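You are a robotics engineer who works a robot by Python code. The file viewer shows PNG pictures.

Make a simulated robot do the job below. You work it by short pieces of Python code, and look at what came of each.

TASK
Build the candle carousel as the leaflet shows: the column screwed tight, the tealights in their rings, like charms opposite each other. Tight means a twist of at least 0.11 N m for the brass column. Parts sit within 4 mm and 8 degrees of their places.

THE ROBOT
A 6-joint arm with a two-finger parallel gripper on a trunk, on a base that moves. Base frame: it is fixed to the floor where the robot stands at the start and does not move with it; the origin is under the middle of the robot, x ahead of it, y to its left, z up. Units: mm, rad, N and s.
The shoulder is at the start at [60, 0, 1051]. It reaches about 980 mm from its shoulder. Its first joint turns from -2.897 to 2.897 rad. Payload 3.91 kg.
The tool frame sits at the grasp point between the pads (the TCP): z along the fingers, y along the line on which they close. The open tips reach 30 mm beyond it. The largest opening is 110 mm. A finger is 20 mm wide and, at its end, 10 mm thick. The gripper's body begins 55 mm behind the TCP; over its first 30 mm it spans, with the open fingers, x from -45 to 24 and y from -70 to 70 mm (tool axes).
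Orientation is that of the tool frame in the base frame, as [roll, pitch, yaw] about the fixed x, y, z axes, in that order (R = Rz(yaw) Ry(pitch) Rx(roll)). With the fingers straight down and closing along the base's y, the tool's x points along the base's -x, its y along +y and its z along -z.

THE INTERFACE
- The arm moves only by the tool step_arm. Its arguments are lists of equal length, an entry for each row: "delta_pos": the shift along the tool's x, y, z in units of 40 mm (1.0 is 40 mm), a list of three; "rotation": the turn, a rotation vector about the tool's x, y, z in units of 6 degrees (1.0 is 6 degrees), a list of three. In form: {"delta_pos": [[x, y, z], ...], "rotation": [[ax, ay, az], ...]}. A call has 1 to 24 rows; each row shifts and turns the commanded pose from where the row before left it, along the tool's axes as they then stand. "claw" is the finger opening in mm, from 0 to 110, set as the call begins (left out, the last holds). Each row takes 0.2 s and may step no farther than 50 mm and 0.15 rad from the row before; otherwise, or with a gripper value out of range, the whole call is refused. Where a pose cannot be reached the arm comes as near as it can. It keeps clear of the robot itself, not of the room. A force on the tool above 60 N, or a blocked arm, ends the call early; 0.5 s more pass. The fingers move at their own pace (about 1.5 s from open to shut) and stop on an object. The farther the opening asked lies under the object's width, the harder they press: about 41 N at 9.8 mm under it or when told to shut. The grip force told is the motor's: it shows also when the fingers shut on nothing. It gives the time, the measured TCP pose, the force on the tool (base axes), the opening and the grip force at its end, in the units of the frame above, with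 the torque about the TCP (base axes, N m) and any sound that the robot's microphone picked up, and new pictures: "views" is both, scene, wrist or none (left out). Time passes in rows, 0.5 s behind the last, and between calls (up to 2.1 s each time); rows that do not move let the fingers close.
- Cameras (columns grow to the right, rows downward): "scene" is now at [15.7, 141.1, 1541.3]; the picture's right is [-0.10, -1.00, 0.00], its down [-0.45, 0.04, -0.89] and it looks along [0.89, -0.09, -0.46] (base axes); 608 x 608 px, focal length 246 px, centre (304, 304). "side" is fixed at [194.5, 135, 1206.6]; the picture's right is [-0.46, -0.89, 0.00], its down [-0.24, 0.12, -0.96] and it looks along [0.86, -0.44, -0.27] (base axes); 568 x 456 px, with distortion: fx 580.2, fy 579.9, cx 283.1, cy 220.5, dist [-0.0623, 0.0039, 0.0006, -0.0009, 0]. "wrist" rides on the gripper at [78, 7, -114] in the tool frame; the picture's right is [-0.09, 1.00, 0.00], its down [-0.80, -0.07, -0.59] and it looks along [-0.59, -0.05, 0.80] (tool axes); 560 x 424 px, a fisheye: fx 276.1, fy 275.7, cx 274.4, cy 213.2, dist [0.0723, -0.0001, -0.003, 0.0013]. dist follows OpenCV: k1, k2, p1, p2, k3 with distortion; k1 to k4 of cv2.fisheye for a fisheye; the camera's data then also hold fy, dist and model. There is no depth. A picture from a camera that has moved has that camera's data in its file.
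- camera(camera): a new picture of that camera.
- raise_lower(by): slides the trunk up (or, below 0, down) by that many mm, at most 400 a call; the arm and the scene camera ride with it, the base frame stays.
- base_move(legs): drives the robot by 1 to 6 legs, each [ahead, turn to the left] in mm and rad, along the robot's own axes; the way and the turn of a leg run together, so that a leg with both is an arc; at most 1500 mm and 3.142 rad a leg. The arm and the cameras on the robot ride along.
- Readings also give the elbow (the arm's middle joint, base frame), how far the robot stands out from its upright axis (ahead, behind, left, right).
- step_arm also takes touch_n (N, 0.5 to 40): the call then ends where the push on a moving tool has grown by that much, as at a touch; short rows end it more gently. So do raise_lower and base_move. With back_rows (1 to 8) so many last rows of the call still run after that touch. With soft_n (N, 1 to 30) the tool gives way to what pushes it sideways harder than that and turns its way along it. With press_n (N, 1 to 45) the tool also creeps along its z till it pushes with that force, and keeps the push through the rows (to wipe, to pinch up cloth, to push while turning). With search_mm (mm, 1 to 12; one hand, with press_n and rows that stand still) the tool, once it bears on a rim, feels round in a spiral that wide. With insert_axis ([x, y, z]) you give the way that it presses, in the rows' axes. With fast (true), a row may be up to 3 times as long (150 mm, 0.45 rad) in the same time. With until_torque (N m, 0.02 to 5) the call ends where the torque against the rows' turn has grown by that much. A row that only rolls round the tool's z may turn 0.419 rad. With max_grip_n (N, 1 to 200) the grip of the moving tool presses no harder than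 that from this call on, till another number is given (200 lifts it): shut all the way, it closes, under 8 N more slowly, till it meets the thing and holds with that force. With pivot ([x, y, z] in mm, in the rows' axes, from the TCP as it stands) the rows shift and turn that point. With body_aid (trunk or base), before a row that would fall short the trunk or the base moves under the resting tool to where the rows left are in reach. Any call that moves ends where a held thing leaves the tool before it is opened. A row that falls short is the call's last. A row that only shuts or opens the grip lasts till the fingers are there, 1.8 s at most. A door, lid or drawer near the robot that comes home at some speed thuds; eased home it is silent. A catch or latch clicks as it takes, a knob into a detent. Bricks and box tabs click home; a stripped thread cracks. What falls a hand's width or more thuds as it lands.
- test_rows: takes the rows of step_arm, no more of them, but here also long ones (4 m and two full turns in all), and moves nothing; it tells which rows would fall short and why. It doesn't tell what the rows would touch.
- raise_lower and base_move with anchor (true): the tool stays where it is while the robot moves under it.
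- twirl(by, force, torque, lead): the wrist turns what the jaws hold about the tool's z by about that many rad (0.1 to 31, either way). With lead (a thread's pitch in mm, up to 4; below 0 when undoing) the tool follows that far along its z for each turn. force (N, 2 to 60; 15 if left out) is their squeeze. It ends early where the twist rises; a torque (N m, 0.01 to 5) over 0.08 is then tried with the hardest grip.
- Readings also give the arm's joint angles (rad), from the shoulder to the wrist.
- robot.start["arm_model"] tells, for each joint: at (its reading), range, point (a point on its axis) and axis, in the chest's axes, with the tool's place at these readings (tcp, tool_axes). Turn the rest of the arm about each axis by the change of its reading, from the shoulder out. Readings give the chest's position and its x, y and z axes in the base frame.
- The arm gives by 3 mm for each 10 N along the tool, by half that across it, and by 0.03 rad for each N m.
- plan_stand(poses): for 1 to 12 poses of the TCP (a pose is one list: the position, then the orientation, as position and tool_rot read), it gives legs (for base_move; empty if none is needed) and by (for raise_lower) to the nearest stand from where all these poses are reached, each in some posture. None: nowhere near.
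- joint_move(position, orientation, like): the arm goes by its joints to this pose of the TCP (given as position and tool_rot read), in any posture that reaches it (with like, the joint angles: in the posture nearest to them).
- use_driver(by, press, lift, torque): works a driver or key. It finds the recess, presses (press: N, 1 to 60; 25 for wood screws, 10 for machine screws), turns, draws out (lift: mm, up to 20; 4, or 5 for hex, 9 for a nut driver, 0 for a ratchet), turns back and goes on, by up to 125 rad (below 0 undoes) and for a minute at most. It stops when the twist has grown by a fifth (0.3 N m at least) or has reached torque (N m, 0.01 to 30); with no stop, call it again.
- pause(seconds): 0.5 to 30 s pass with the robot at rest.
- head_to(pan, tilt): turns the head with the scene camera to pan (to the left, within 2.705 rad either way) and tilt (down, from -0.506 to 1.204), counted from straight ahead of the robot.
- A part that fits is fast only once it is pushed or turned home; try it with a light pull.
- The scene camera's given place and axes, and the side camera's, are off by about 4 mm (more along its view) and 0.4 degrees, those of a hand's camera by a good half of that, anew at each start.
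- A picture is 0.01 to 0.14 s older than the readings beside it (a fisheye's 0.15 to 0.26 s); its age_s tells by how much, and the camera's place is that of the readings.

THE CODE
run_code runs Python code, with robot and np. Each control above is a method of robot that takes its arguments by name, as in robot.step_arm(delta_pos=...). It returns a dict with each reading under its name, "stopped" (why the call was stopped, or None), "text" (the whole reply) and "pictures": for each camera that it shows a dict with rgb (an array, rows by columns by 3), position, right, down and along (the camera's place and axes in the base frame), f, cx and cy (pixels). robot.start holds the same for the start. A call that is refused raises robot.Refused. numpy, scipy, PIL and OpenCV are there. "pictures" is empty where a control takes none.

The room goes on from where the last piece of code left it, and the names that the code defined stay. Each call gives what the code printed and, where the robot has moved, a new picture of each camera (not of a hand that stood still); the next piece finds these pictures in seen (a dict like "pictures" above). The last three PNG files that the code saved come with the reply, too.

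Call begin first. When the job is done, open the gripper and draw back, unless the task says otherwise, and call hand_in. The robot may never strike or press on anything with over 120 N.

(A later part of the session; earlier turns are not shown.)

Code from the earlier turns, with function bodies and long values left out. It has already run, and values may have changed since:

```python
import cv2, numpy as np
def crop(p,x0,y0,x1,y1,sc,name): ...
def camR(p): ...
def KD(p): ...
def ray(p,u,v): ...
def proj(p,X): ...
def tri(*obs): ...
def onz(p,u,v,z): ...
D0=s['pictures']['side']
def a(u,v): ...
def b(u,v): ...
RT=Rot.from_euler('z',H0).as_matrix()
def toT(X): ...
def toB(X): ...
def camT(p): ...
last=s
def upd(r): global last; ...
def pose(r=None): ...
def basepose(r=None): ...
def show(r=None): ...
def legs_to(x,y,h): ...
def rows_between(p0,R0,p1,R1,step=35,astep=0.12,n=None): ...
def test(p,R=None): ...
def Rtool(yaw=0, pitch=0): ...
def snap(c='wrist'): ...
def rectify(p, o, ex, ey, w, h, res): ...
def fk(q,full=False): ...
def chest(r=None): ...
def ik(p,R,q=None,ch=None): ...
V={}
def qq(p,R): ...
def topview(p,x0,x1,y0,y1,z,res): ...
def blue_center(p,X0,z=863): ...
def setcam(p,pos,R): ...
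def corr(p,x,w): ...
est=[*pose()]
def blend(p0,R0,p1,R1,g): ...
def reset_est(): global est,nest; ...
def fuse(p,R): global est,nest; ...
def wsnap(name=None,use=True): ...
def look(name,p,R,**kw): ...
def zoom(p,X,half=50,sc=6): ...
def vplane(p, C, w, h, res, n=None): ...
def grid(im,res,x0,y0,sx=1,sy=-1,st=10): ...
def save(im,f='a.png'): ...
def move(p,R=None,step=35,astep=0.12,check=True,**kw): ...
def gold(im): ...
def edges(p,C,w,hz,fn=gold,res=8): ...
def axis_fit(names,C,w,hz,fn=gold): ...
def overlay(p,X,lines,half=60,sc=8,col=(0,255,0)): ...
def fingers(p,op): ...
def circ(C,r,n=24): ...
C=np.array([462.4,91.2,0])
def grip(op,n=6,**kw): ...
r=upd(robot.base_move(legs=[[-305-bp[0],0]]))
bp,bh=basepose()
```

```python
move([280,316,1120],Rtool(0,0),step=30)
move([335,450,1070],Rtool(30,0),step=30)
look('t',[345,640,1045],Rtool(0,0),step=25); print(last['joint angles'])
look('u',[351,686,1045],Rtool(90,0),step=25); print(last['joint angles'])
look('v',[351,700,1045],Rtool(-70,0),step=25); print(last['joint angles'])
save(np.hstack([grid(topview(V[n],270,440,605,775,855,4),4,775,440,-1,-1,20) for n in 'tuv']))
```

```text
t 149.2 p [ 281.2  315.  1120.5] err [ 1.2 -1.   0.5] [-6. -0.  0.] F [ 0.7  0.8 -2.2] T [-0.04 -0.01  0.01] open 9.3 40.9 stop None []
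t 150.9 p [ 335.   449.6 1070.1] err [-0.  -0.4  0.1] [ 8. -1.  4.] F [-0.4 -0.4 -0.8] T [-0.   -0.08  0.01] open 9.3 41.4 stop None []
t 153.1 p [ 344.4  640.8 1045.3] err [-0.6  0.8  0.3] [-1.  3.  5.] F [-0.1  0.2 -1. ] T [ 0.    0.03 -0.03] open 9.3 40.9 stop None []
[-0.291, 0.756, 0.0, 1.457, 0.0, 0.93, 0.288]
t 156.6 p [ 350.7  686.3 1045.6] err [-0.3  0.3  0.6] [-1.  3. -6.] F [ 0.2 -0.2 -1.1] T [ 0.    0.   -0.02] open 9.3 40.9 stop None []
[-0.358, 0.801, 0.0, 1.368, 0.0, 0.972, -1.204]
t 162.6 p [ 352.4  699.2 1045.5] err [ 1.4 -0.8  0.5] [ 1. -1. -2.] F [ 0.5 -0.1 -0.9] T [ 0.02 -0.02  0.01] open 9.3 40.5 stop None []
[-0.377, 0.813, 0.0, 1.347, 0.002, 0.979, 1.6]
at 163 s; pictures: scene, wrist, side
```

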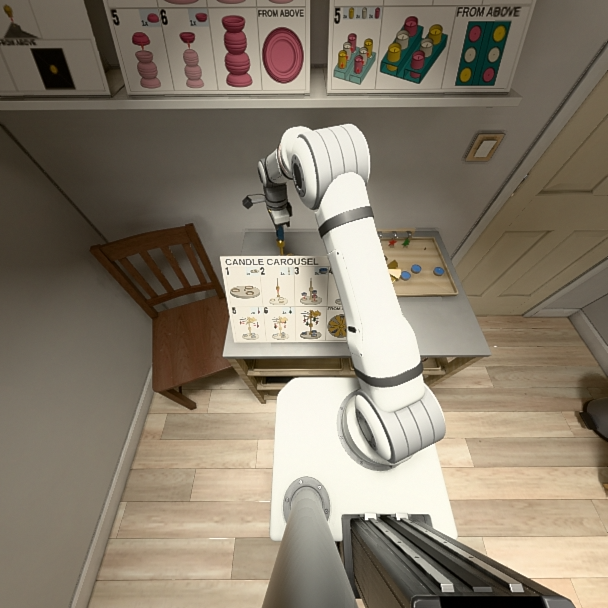

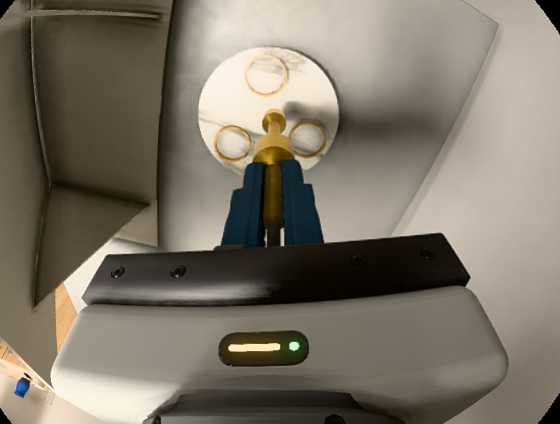

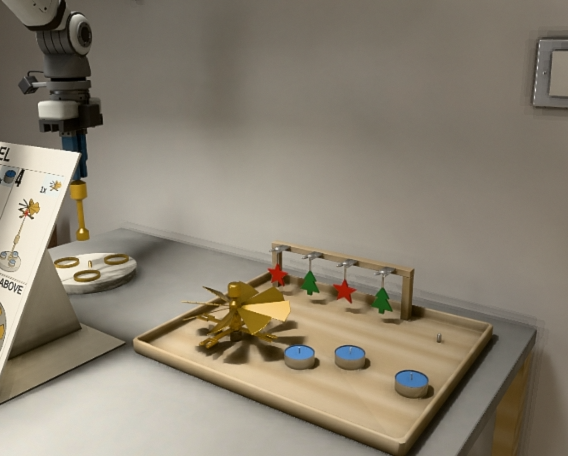

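```python
ST=np.array([351,686.])
def behind(yaw,d): return ST+d*np.array([np.cos(np.radians(yaw)),np.sin(np.radians(yaw))])
look('w',[*behind(-70,22),1022],Rtool(-70,0),step=15)
look('x',[*behind(10,22),1022],Rtool(10,0),step=15)
look('y',[*behind(100,22),1022],Rtool(100,0),step=15)
save(np.hstack([grid(topview(V[n],270,440,605,775,855,3),3,775,440,-1,-1,20) for n in 'wxy']))
save(np.hstack([grid(topview(V[n],331,371,666,706,855,12),12,706,371,-1,-1,5) for n in 'wxy']),'b.png')
```

```text
t 163.9 p [ 360.9  664.8 1022.3] err [ 2.4 -0.5  0.3] [ 1. -1. -2.] F [-0.6 -0.5 -2. ] T [ 0.01 -0.   -0.03] open 9.3 41.6 stop None []
t 167.0 p [ 371.4  690.9 1022.5] err [-1.3  1.   0.5] [ 6. -1.  1.] F [-0.1  0.2 -0.6] T [-0.05 -0.01  0.01] open 9.3 40.8 stop None []
t 170.5 p [ 347.   708.9 1021.4] err [-0.2  1.2 -0.6] [-3.  1.  3.] F [ 0.1 -0.9 -1.4] T [-0.01 -0.02  0.01] open 9.3 41.5 stop None []
at 171 s; pictures: scene, wrist, side, a.png, b.png
```

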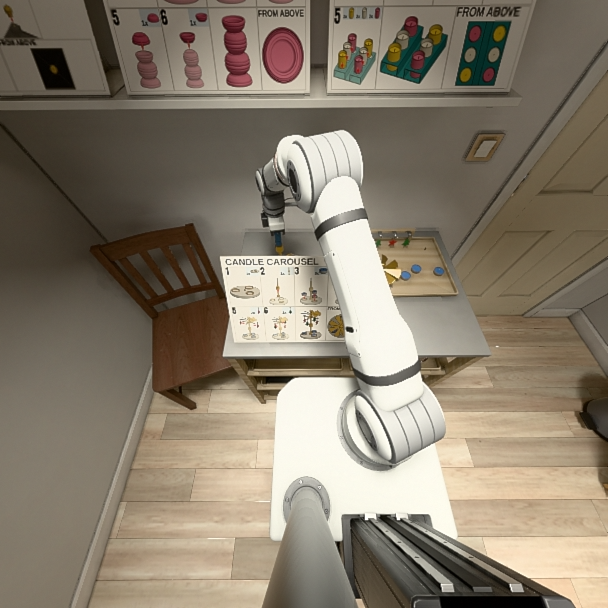

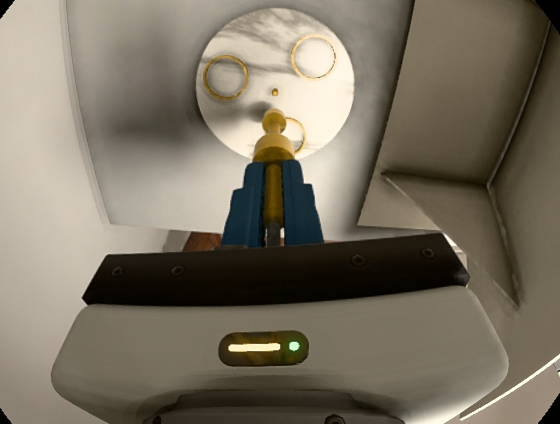

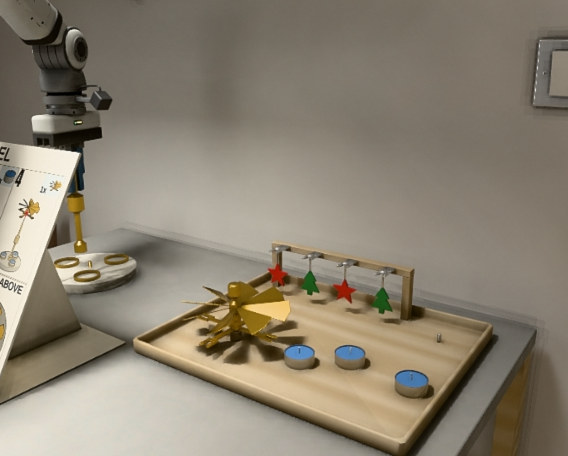

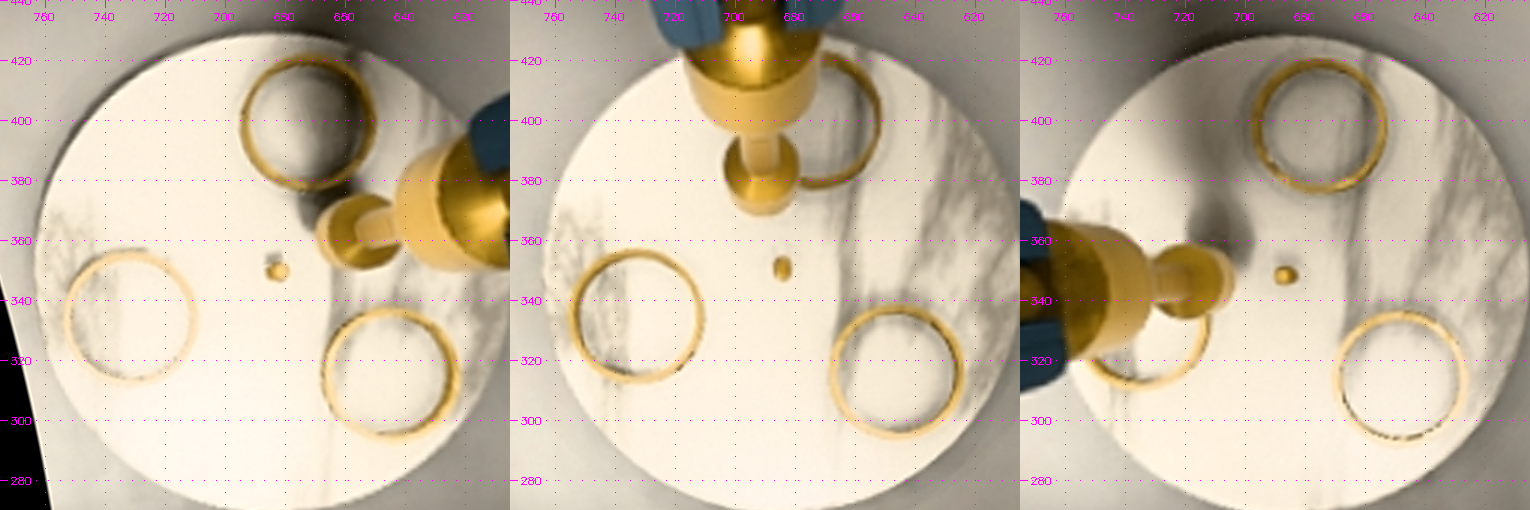

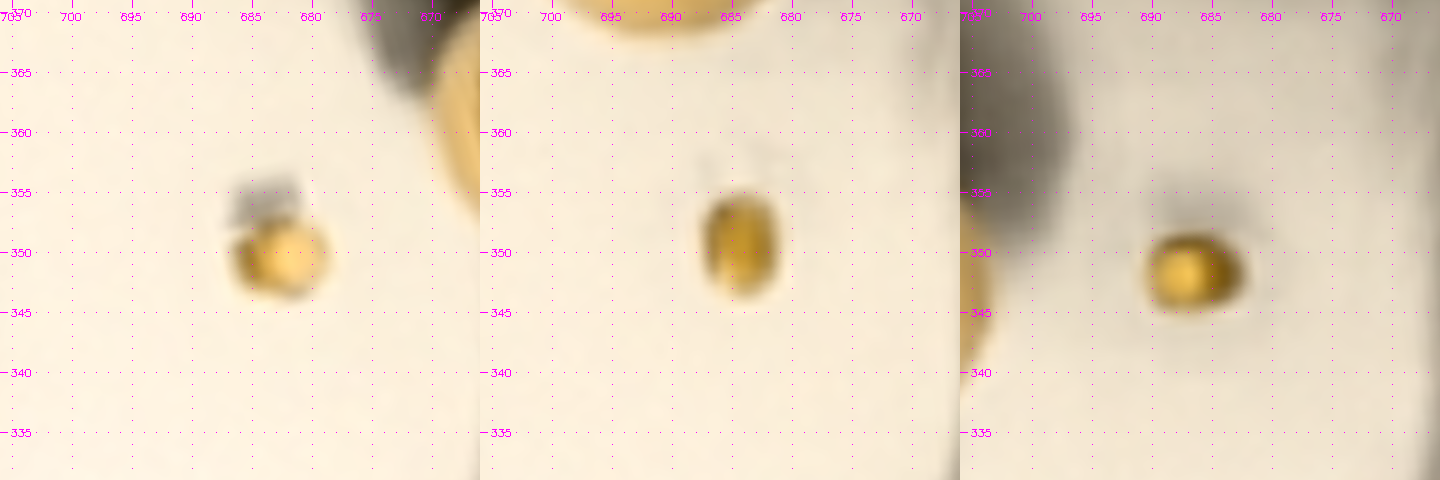

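```python
ST=np.array([349.0,684.5])
look('z',[*ST,1020],Rtool(45,0),step=15)
print(est[0])
r=move([*ST,1000],Rtool(45,0),step=1.5,touch_n=3,hold=0)
print(r['text'])
r=upd(robot.pause(seconds=1)); show()
wsnap('z2',use=False)
save(np.hstack([overlay(V[n],[*ST,870],[circ([*ST,858],3),circ([*ST,870],3),circ([*ST,858],80,60)],50,8) for n in ('z','z2')]))
```

```text
t 173.0 p [ 348.6  685.1 1020.1] err [-0.4  0.6  0.1] [-1.  5.  6.] F [-0.2 -0.4 -1.9] T [ 0.01 -0.05 -0.02] open 9.3 40.6 stop None []
[ 348.81  684.63 1019.91]
t 176.7 p [ 348.6  685.5 1000.9] err [-0.4  1.   0.9] [-3. -3.  0.] F [ 1.5 -0.9 -1.4] T [-0.02  0.01 -0.01] open 9.3 41.4 stop stopped in row 14: the force on the tool changed by as much as was asked; the commanded pose now lies on the row's line, as far along as the tool got []
t: 176.7
position: [1200.4, 0.3, 1000.9]
tool_rot: [-3.138, 0.0, 2.824]
force: [-0.1, -1.7, -1.4]
torque: [0.0, 0.02, -0.01]
opening: 9.3
finger_force: 41.4
joint angles: [-0.358, 0.857, 0.0, 1.396, -0.002, 0.888, -0.428]
elbow: [971.0, 209.4, 1407.1]
joints allow a turn about the tool's z of: [3.316, -2.443]
trunk travel left (down, up): [-602.0, 8.0]
robot x, y, heading: [707.2, 488.0, -1.1]
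stands out: [715.0, 260.0, 280.0, 263.0]
chest position: [704.5, 485.5, 1178.5]
chest axes: [[0.4528, -0.8916, -0.0005], [0.8916, 0.4528, -0.0001], [0.0003, -0.0004, 1.0]]
head pan, tilt: [-0.002, 0.998]
stopped in row 14: the force on the tool changed by as much as was asked; the commanded pose now lies on the row's line, as far along as the tool got
t 177.7 p [ 348.78  685.59 1000.9 ] x [-0.707, -0.707, 0.002] z [-0.0, -0.003, -1.0] F [ 0.09 -0.49 -1.1 ] T [0.009, 0.04, -0.02] open 9.3 41.1 stop None
at 178 s; pictures: scene, wrist, side, a.png
```

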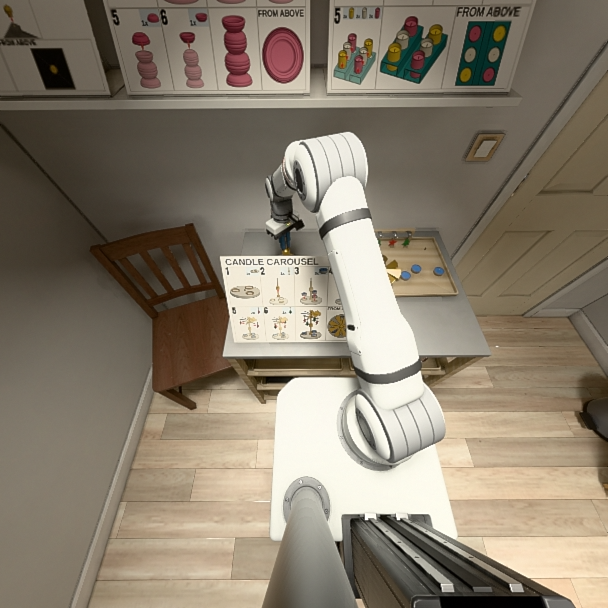

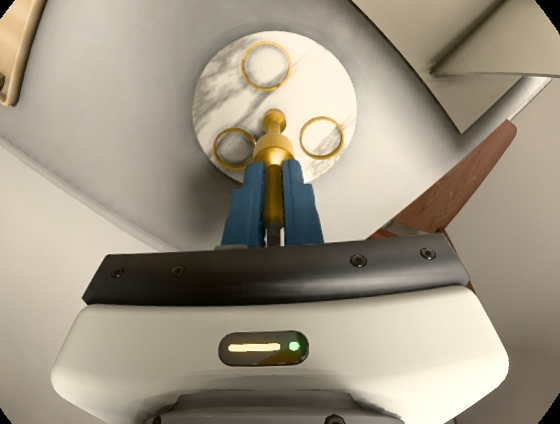

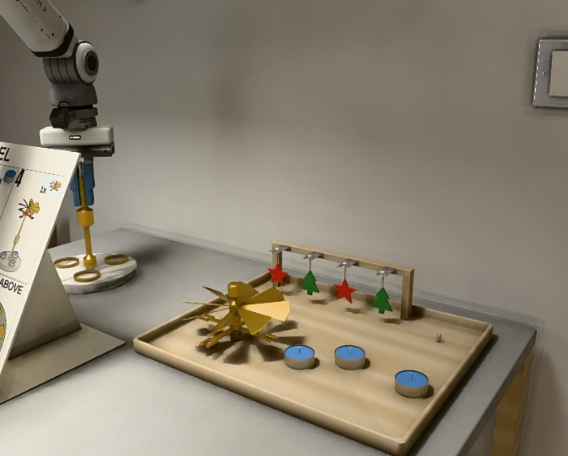

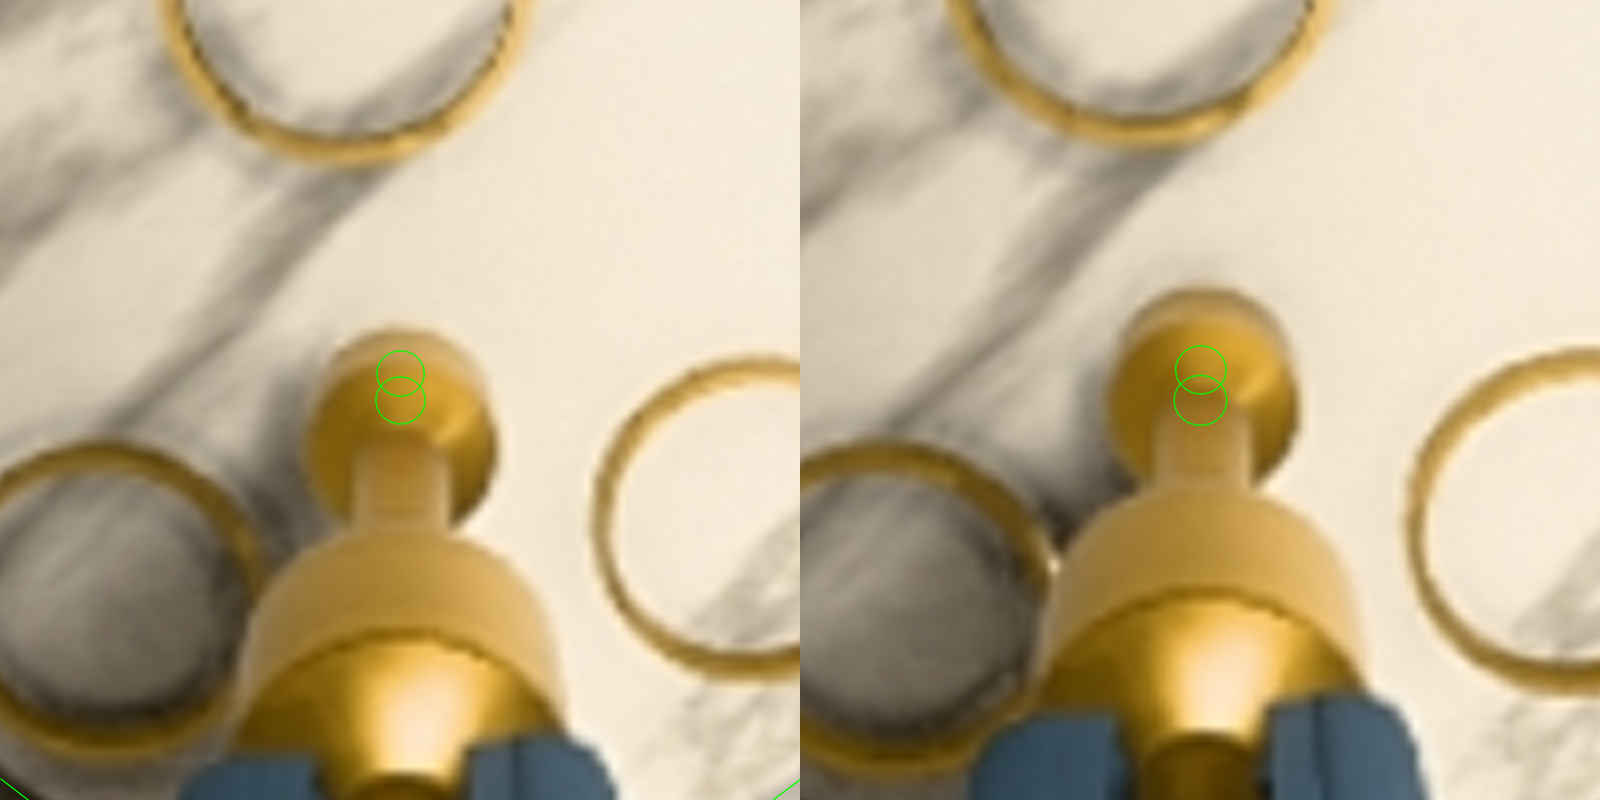

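```python
Dn=snap('side')
def sidecrop(p,x0=50,y0=220,x1=140,y1=295,sc=9): return cv2.resize(p['rgb'][y0:y1,x0:x1],None,fx=sc,fy=sc,interpolation=cv2.INTER_CUBIC)
r=move([*ST,996],Rtool(45,0),step=0.7,touch_n=4,hold=0)
r=upd(robot.pause(seconds=1)); show()
Dn2=snap('side')
save(np.vstack([np.hstack([sidecrop(D0),sidecrop(Dn)]),np.hstack([sidecrop(D0),sidecrop(Dn2)])]))
```

```text
t 179.2 p [ 348.8  685.6 1000.9] err [-0.2  1.1  4.9] [-3.  0.  0.] F [ 0.3  0.1 -1.6] T [-0.01  0.07  0.  ] open 9.3 41.0 stop stopped in row 5: the force on the tool changed by as much as was asked; the commanded pose now lies on the row's line, as far along as the tool got []
t 180.2 p [ 348.78  685.59 1000.9 ] x [-0.707, -0.707, 0.002] z [-0.0, -0.003, -1.0] F [-0.5  -0.98 -1.4 ] T [0.0, 0.045, 0.0] open 9.3 41.2 stop None
at 180 s; pictures: scene, wrist, side, a.png
```

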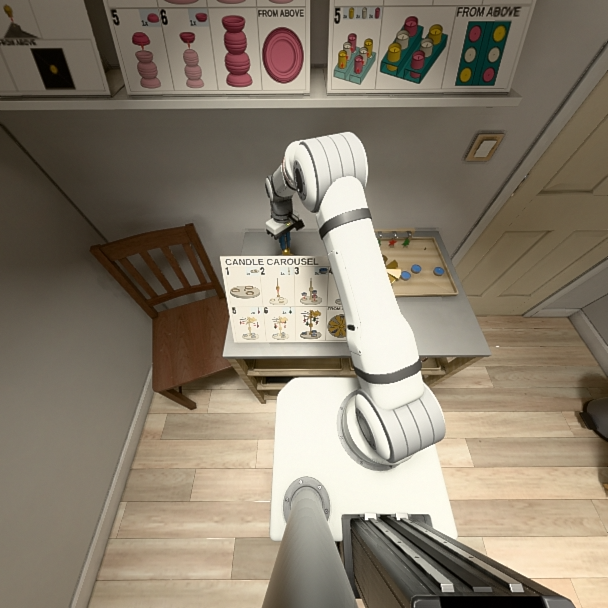

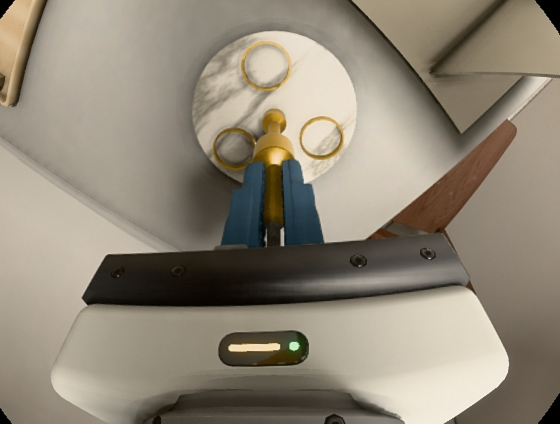

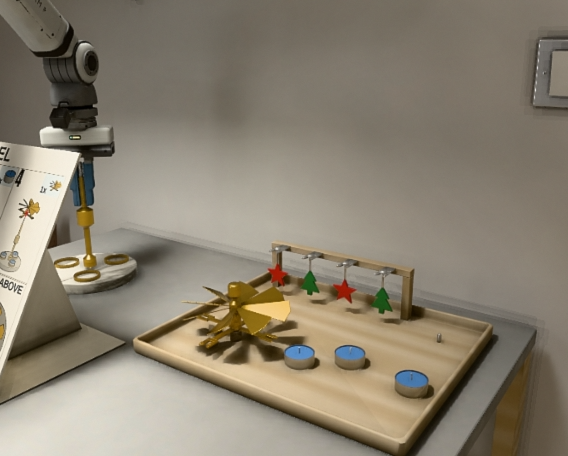

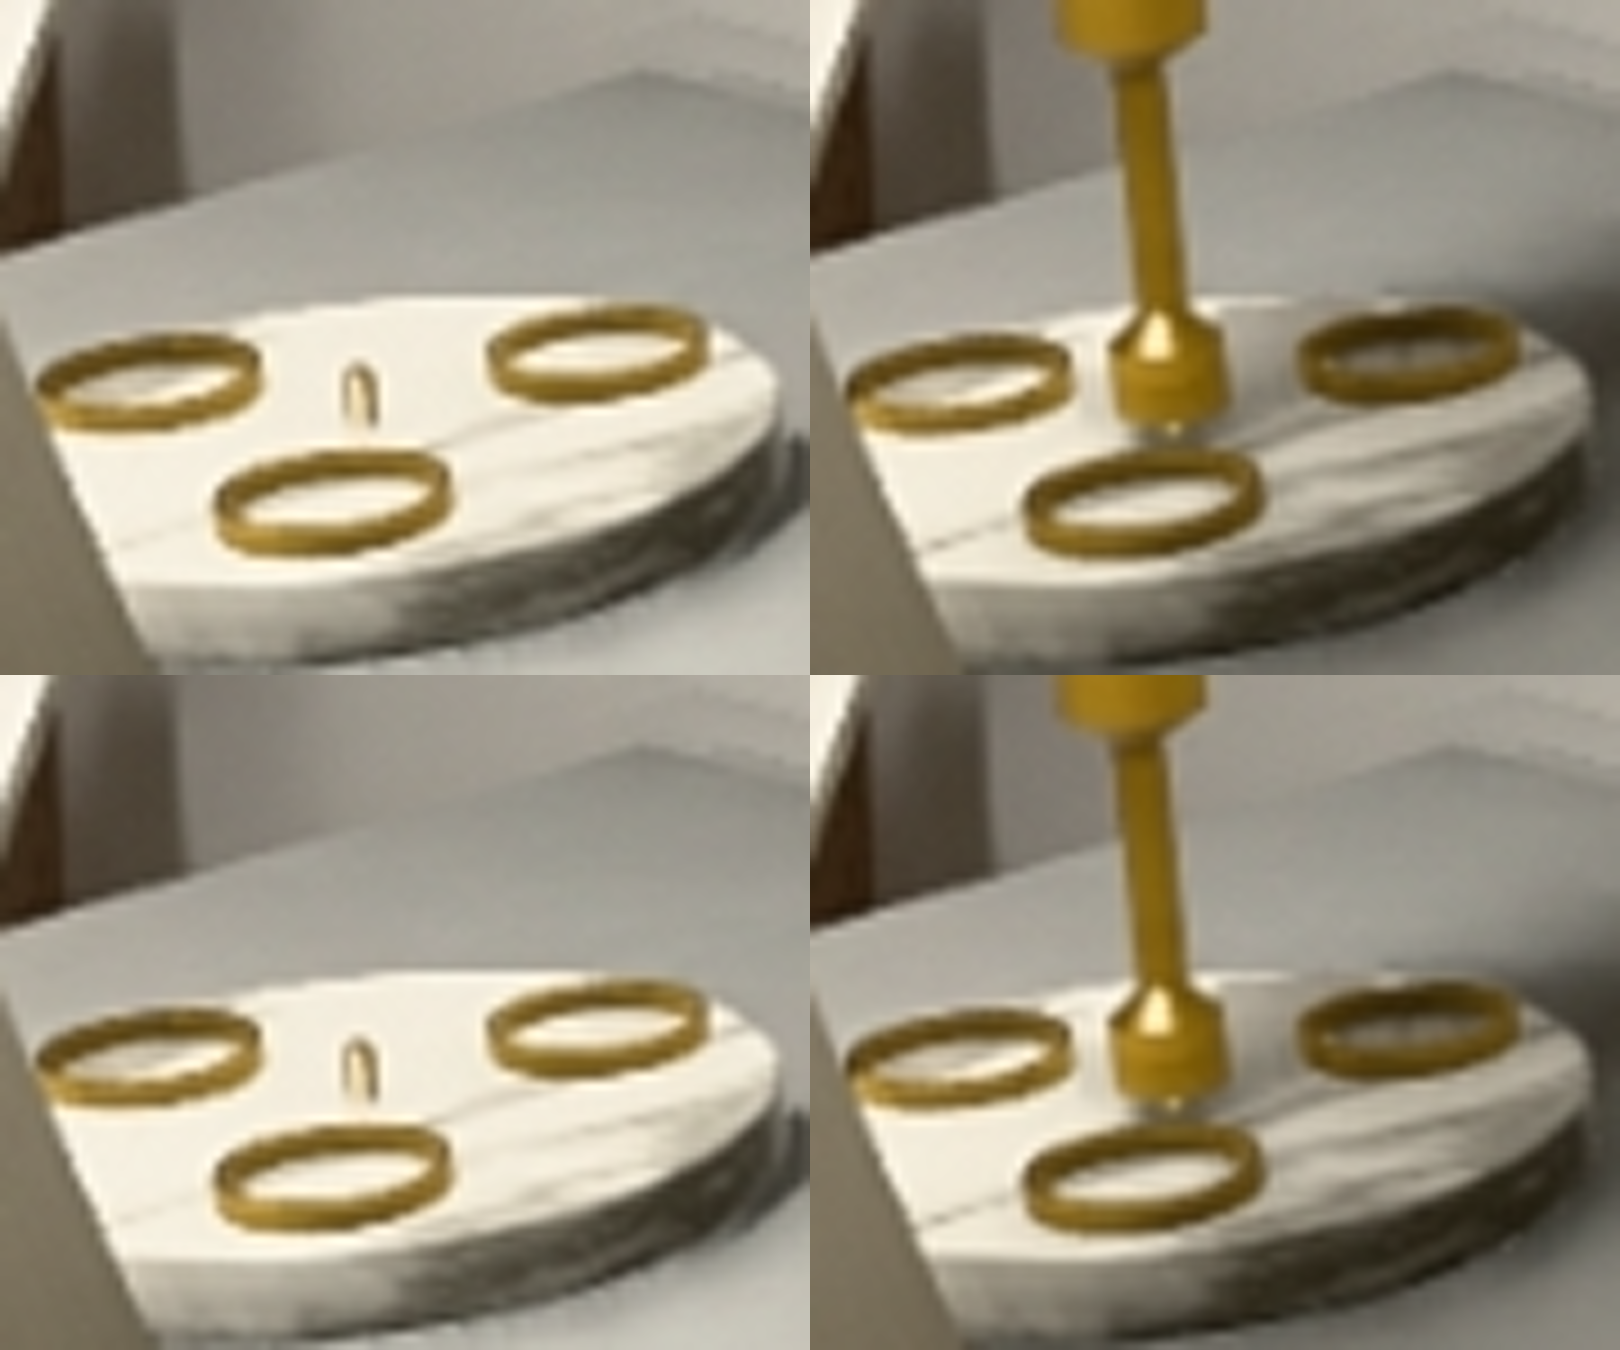

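```python
n=20
r=upd(robot.step_arm(delta_pos=[[0,0,0]]*(n+3),rotation=[[0,0,0]]*3+[[0,0,0.15/np.radians(6)*0.99]]*n,press_n=4,until_torque=0.1))
print(r['text']); show(); reset_est()
Dn3=snap('side'); save(np.hstack([sidecrop(Dn),sidecrop(Dn3)]))
```

```text
t: 185.2
position: [1197.9, -0.3, 1001.1]
tool_rot: [-3.14, 0.0, -0.148]
force: [-3.3, 0.3, 2.0]
torque: [-0.02, -0.07, 0.02]
opening: 9.3
finger_force: 41.1
joint angles: [-0.356, 0.859, 0.0, 1.398, 0.0, 0.885, 2.545]
elbow: [971.3, 208.3, 1410.8]
joints allow a turn about the tool's z of: [0.349, -5.411]
trunk travel left (down, up): [-602.0, 8.0]
robot x, y, heading: [707.2, 488.0, -1.1]
stands out: [733.0, 260.0, 307.0, 263.0]
chest position: [703.3, 485.9, 1177.6]
chest axes: [[0.4528, -0.8916, 0.0004], [0.8916, 0.4528, 0.0003], [-0.0004, 0.0002, 1.0]]
head pan, tilt: [-0.002, 0.998]
t 185.2 p [ 348.05  683.04 1001.1 ] x [0.578, 0.816, 0.0] z [-0.001, 0.001, -1.0] F [-1.76 -2.81  2.  ] T [0.053, -0.049, 0.02] open 9.3 41.1 stop None
at 185 s; pictures: scene, wrist, side, a.png
```

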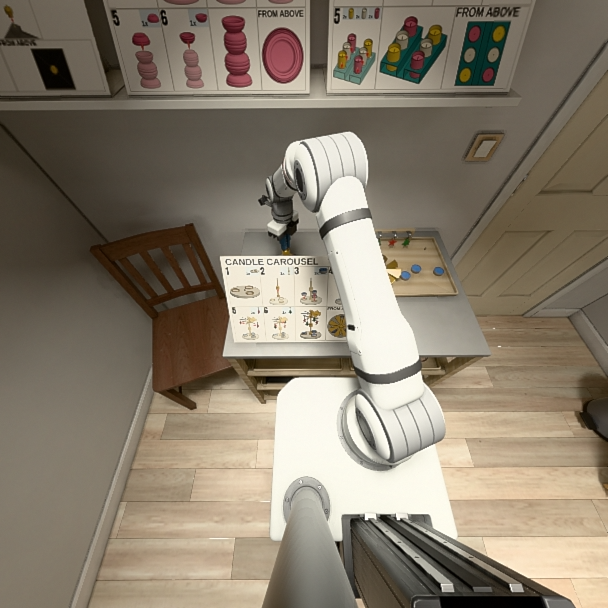

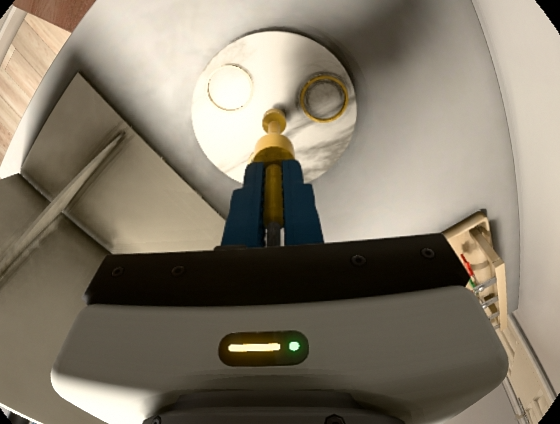

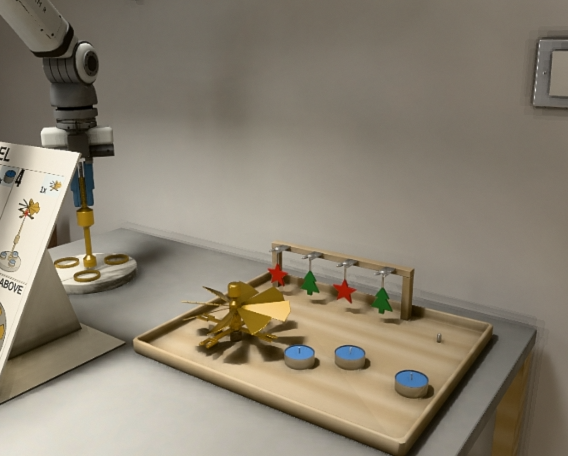

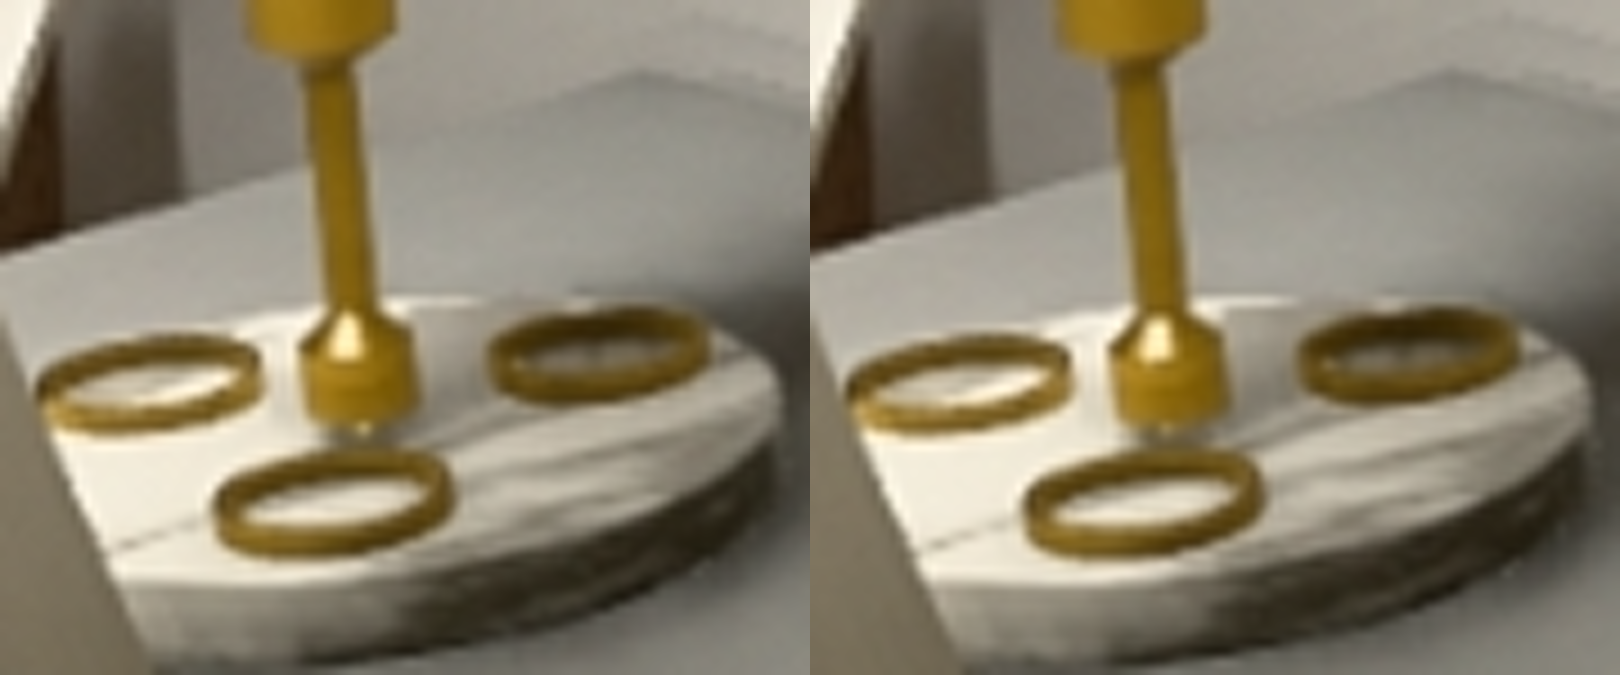

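```python
grip(19,4)
est=[np.array([348.9,684.6,1000.3]),est[1]]
r=move([348.6,684.1,1001],Rtool(-40,0),astep=0.14)
r=move([348.6,684.1,1001],Rtool(45,0),astep=0.14)
Dn4=snap('side')
r=upd(robot.twirl(by=12,force=20,torque=0.15,lead=1.0)); print(r['text']); show(); reset_est()
Dn5=snap('side'); save(np.hstack([sidecrop(Dn4),sidecrop(Dn5)]))
```

```text
grip 19.0 0.2 F [ 0.4 -0.2  0.4] T [ 0.01 -0.04  0.03] None [ 348.2  683.1 1000.8]
t 189.4 p [348.5 685.6 999.7] err [-0.1  1.5 -1.3] [-1. -1.  1.] F [ 0.1 -0.6 -0.2] T [0.   0.   0.03] open 19.0 0.1 stop None []
t 192.3 p [ 348.5  683.3 1000.2] err [-0.1 -0.8 -0.8] [ 2. -3.  4.] F [ 0.   0.5 -0.5] T [-0.    0.01 -0.02] open 19.0 0.1 stop None []
t: 229.4
position: [1199.4, -0.4, 1000.9]
tool_rot: [-3.14, 0.01, 0.245]
force: [0.4, 0.1, -0.6]
mean force: [-0.05, 0.33, -0.72]
torque: [0.03, -0.01, -0.01]
opening: 17.5
finger_force: 0.1
joint angles: [-0.358, 0.862, 0.0, 1.389, -0.012, 0.897, 2.161]
elbow: [970.6, 212.8, 1406.9]
trunk travel left (down, up): [-602.0, 8.0]
robot x, y, heading: [707.2, 488.0, -1.1]
stands out: [719.0, 260.0, 325.0, 263.0]
chest position: [703.3, 486.0, 1175.8]
chest axes: [[0.4528, -0.8916, -0.0002], [0.8916, 0.4528, -0.0001], [0.0001, -0.0002, 1.0]]
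head pan, tilt: [-0.002, 0.998]
fingers rolled: 12.008
strokes: 5
t 229.4 p [ 348.82  684.33 1000.9 ] x [0.221, 0.975, -0.01] z [-0.004, -0.009, -1.0] F [ 0.09  0.4  -0.6 ] T [0.022, 0.022, -0.01] open 17.5 0.1 stop None
at 229 s; pictures: scene, wrist, side, a.png
```

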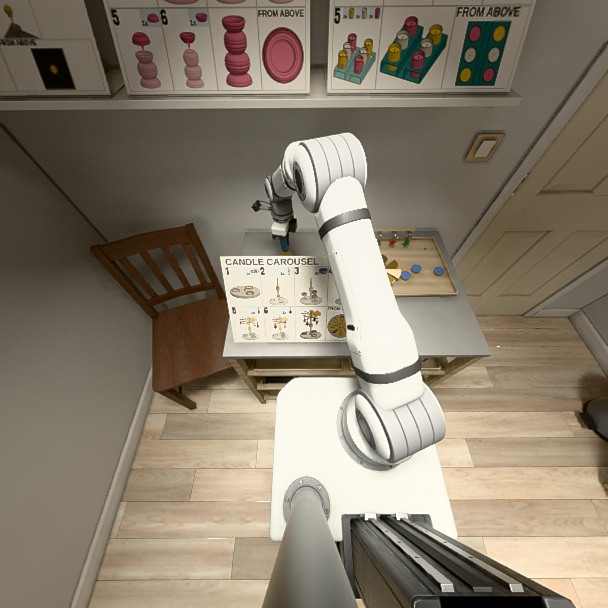

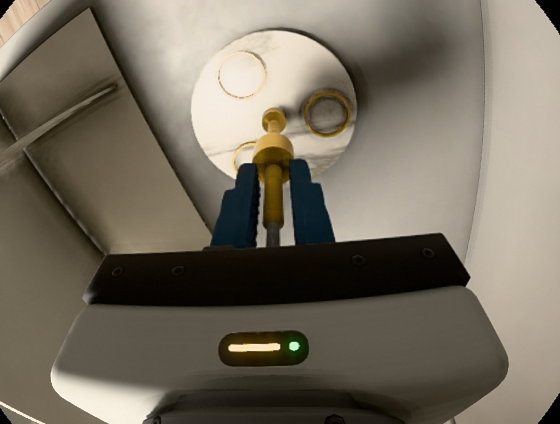

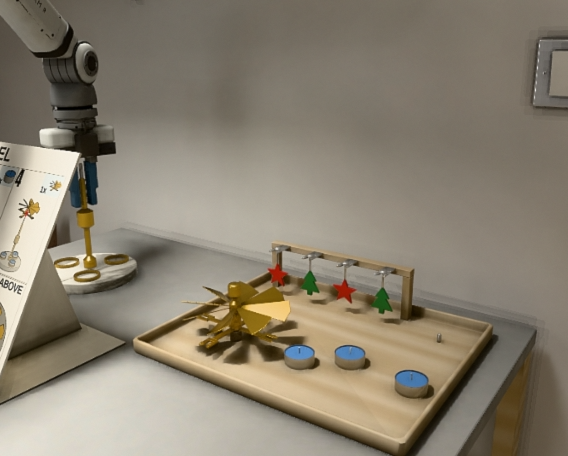

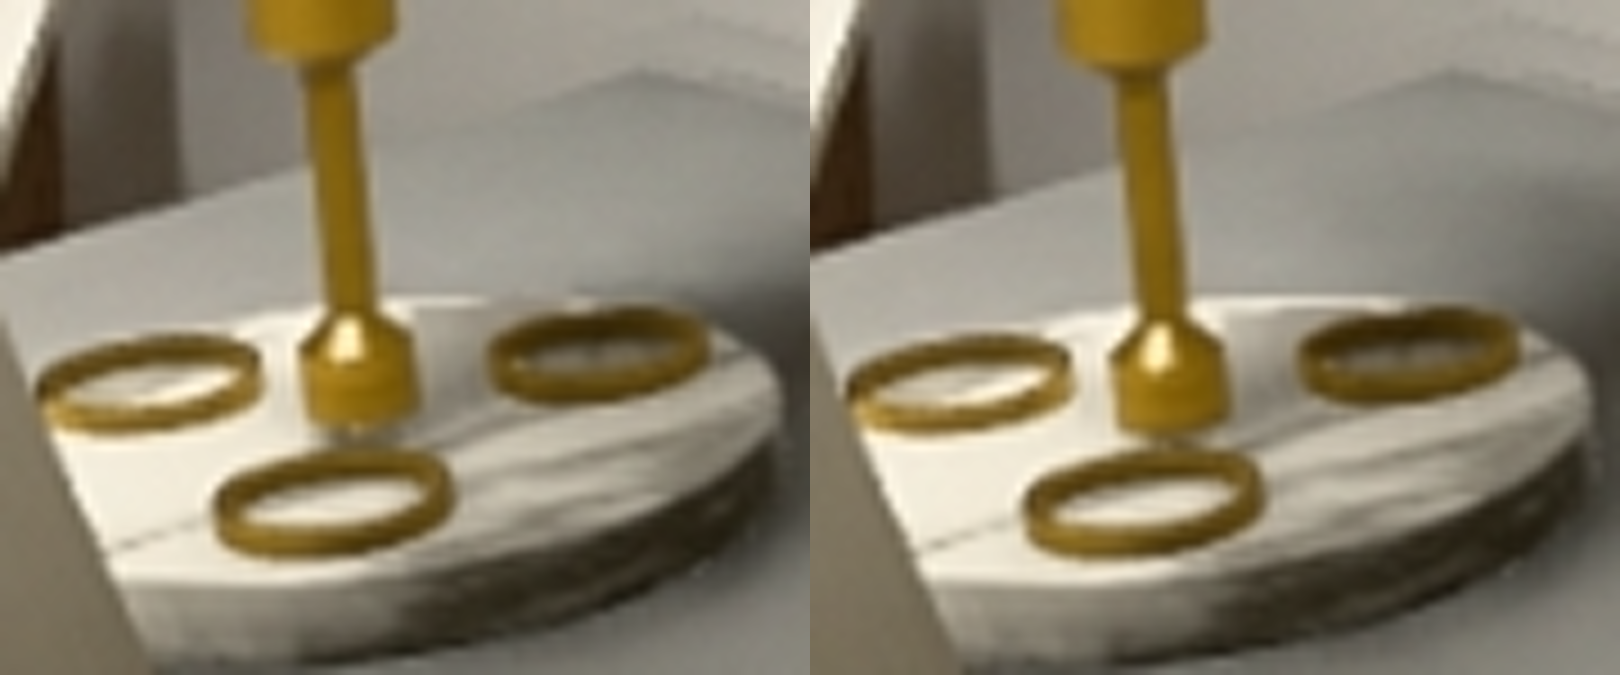

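```python
r=move([348.7,684.3,999],Rtool(-30,0),astep=0.14)
r=move([348.7,684.3,999],Rtool(45,0),astep=0.14)
r=upd(robot.twirl(by=25,force=20,torque=0.15,lead=1.0)); print(r['text']); show(); reset_est()
Dn6=snap('side'); save(np.hstack([sidecrop(Dn5),sidecrop(Dn6)]))
```

```text
t 231.9 p [348.6 685.3 998.6] err [-0.1  1.  -0.4] [-6. -6. -2.] F [0.8 0.  0.4] T [ 0.04 -0.01 -0.01] open 17.5 0.1 stop None []
t 234.4 p [349.3 683.9 998.1] err [ 0.6 -0.4 -0.9] [-2.  1.  1.] F [-0.3  0.4 -0.1] T [-0.   -0.01  0.03] open 17.5 0.0 stop None []
t: 278.2
position: [1198.9, 0.5, 995.2]
tool_rot: [3.141, 0.003, 1.968]
force: [-0.8, 0.3, -0.2]
mean force: [0.15, -0.15, 0.27]
torque: [-0.01, 0.01, 0.01]
opening: 17.4
finger_force: 0.1
joint angles: [-0.356, 0.864, 0.0, 1.403, -0.003, 0.871, 0.429]
elbow: [970.0, 210.1, 1409.2]
trunk travel left (down, up): [-602.0, 8.0]
robot x, y, heading: [707.2, 488.0, -1.1]
stands out: [713.0, 260.0, 280.0, 263.0]
chest position: [703.3, 486.0, 1175.8]
chest axes: [[0.4528, -0.8916, -0.0002], [0.8916, 0.4528, -0.0001], [0.0001, -0.0002, 1.0]]
head pan, tilt: [-0.002, 0.998]
fingers rolled: 10.21
strokes: 6
stopped: the twist at the wrist rose to the torque asked for
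t 278.2 p [347.79 684.29 995.2 ] x [-0.998, 0.07, -0.003] z [0.003, 0.0, -1.0] F [-0.63 -0.58 -0.2 ] T [-0.013, -0.004, 0.01] open 17.4 0.1 stop the twist at the wrist rose to the torque asked for
at 278 s; pictures: scene, wrist, side, a.png
```

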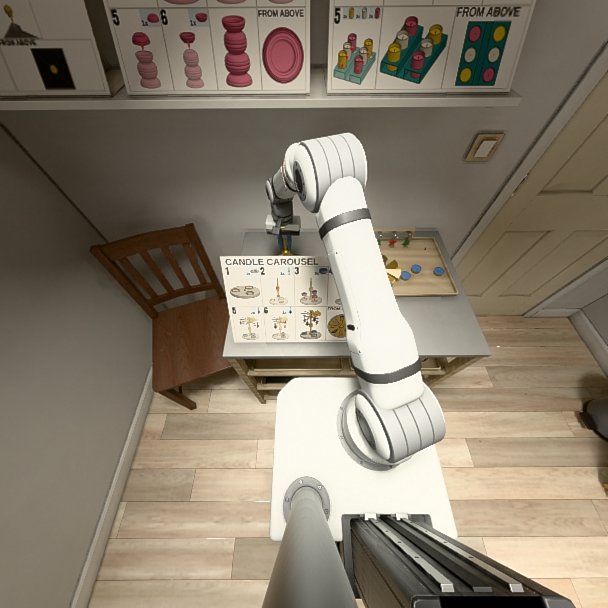

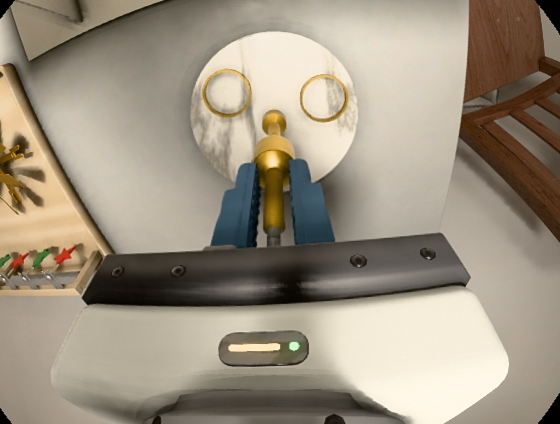

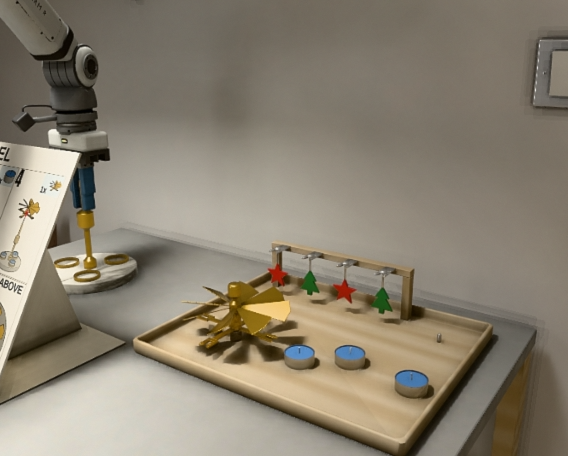

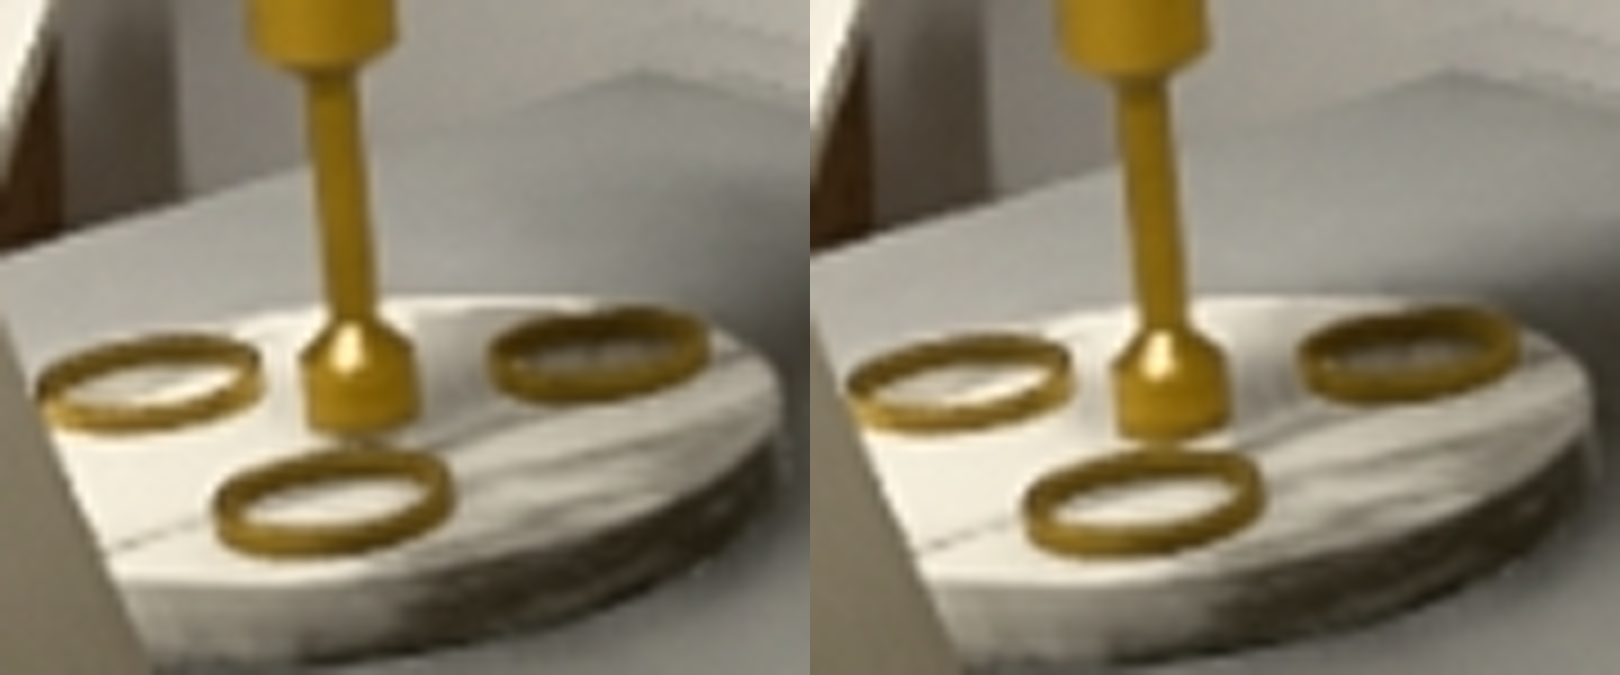

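```python
def wrench(n=5):
    F=[];T=[]
    for i in range(n):
        r=upd(robot.pause(seconds=0.5)); F.append(np.array(r['mean force'])@RT); T.append(np.array(r['torque'])@RT)
    return np.mean(F,0),np.mean(T,0)
F0,T0=wrench(8); print(F0,np.round(T0,3).tolist())
grip(0,5,max_grip_n=200)
F,T=wrench(6); print(F,np.round(T,3).tolist())
tot=0
for i in range(14):
    r=upd(robot.step_arm(delta_pos=[[0,0,0]],rotation=[[0,0,0.004/np.radians(6)]])); tot+=0.004
    F,T=wrench(6); print(round(tot,3),F,round(T[2],3))
    if T[2]-T0[2]>0.135: break
F,T=wrench(12); print(F,np.round(T,3).tolist())
```

```text
[ 0.03 -0.04  0.01] [-0.006, -0.003, 0.004]
grip 9.4 41.2 F [-0.1 -0.7  0.4] T [-0.03  0.03 -0.01] None [348.3 684.2 995.5]
[-0.88 -0.21  0.99] [-0.001, 0.016, 0.01]
0.004 [-0.67 -0.32  0.68] 0.14
[-0.58 -0.1   0.67] [-0.006, -0.004, 0.088]
at 297 s; pictures: scene, wrist, side
```

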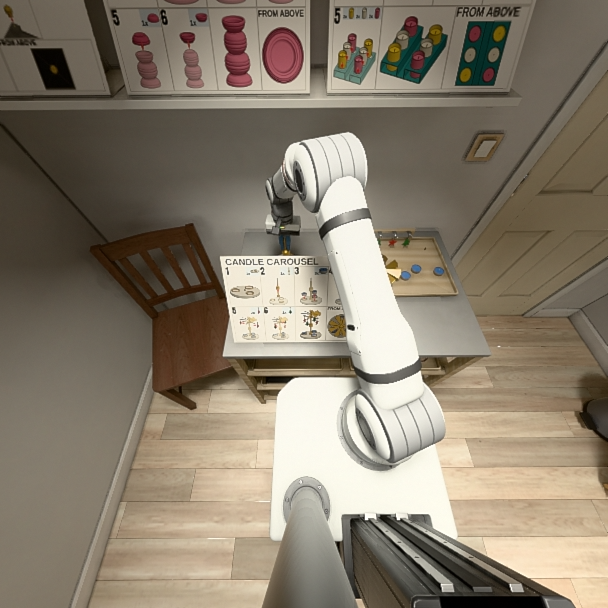

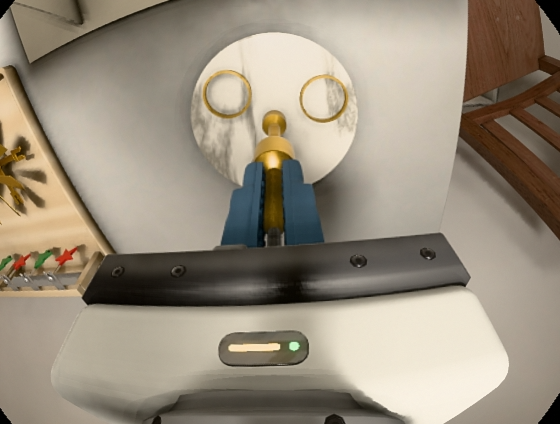

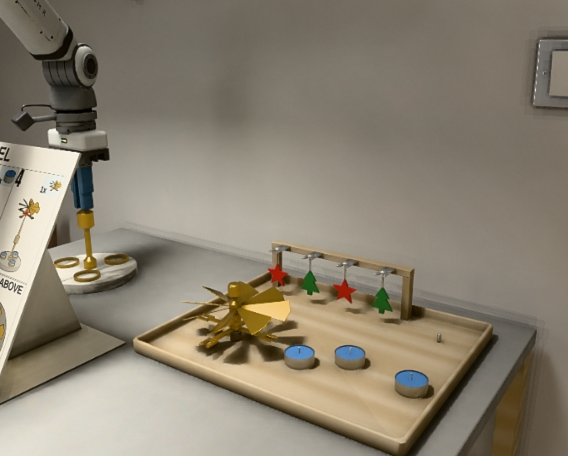

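```python
r=upd(robot.step_arm(delta_pos=[[0,0,0]],rotation=[[0,0,0.003/np.radians(6)]])); L=[r['torque'][2]]
for i in range(8):
    r=upd(robot.pause(seconds=0.5)); L.append(r['torque'][2])
print(L,np.mean(L)); print([l for l in r['text'].split('\n') if 'sound' in l])
grip(45,5)
reset_est(); est[0][:2]=[348.6,684.3]
look('c1',[348.6,684.3,1088],Rtool(0,0),step=15)
print(est[0])
```

```text
[0.07, 0.07, 0.04, 0.07, 0.06, 0.07, 0.05, 0.06, 0.05] 0.060000000000000005
[]
grip 45.3 0.1 F [-0.4 -0.2 -0.1] T [0. 0. 0.] None [348.5 684.2 995.2]
t 304.5 p [ 348.2  685.3 1087.7] err [-0.4  1.  -0.3] [-1. -2.  1.] F [-0.4 -0.2  0.6] T [-0.05  0.04  0.02] open 45.3 0.1 stop None []
[ 348.33  684.69 1088.03]
at 305 s; pictures: scene, wrist, side
```

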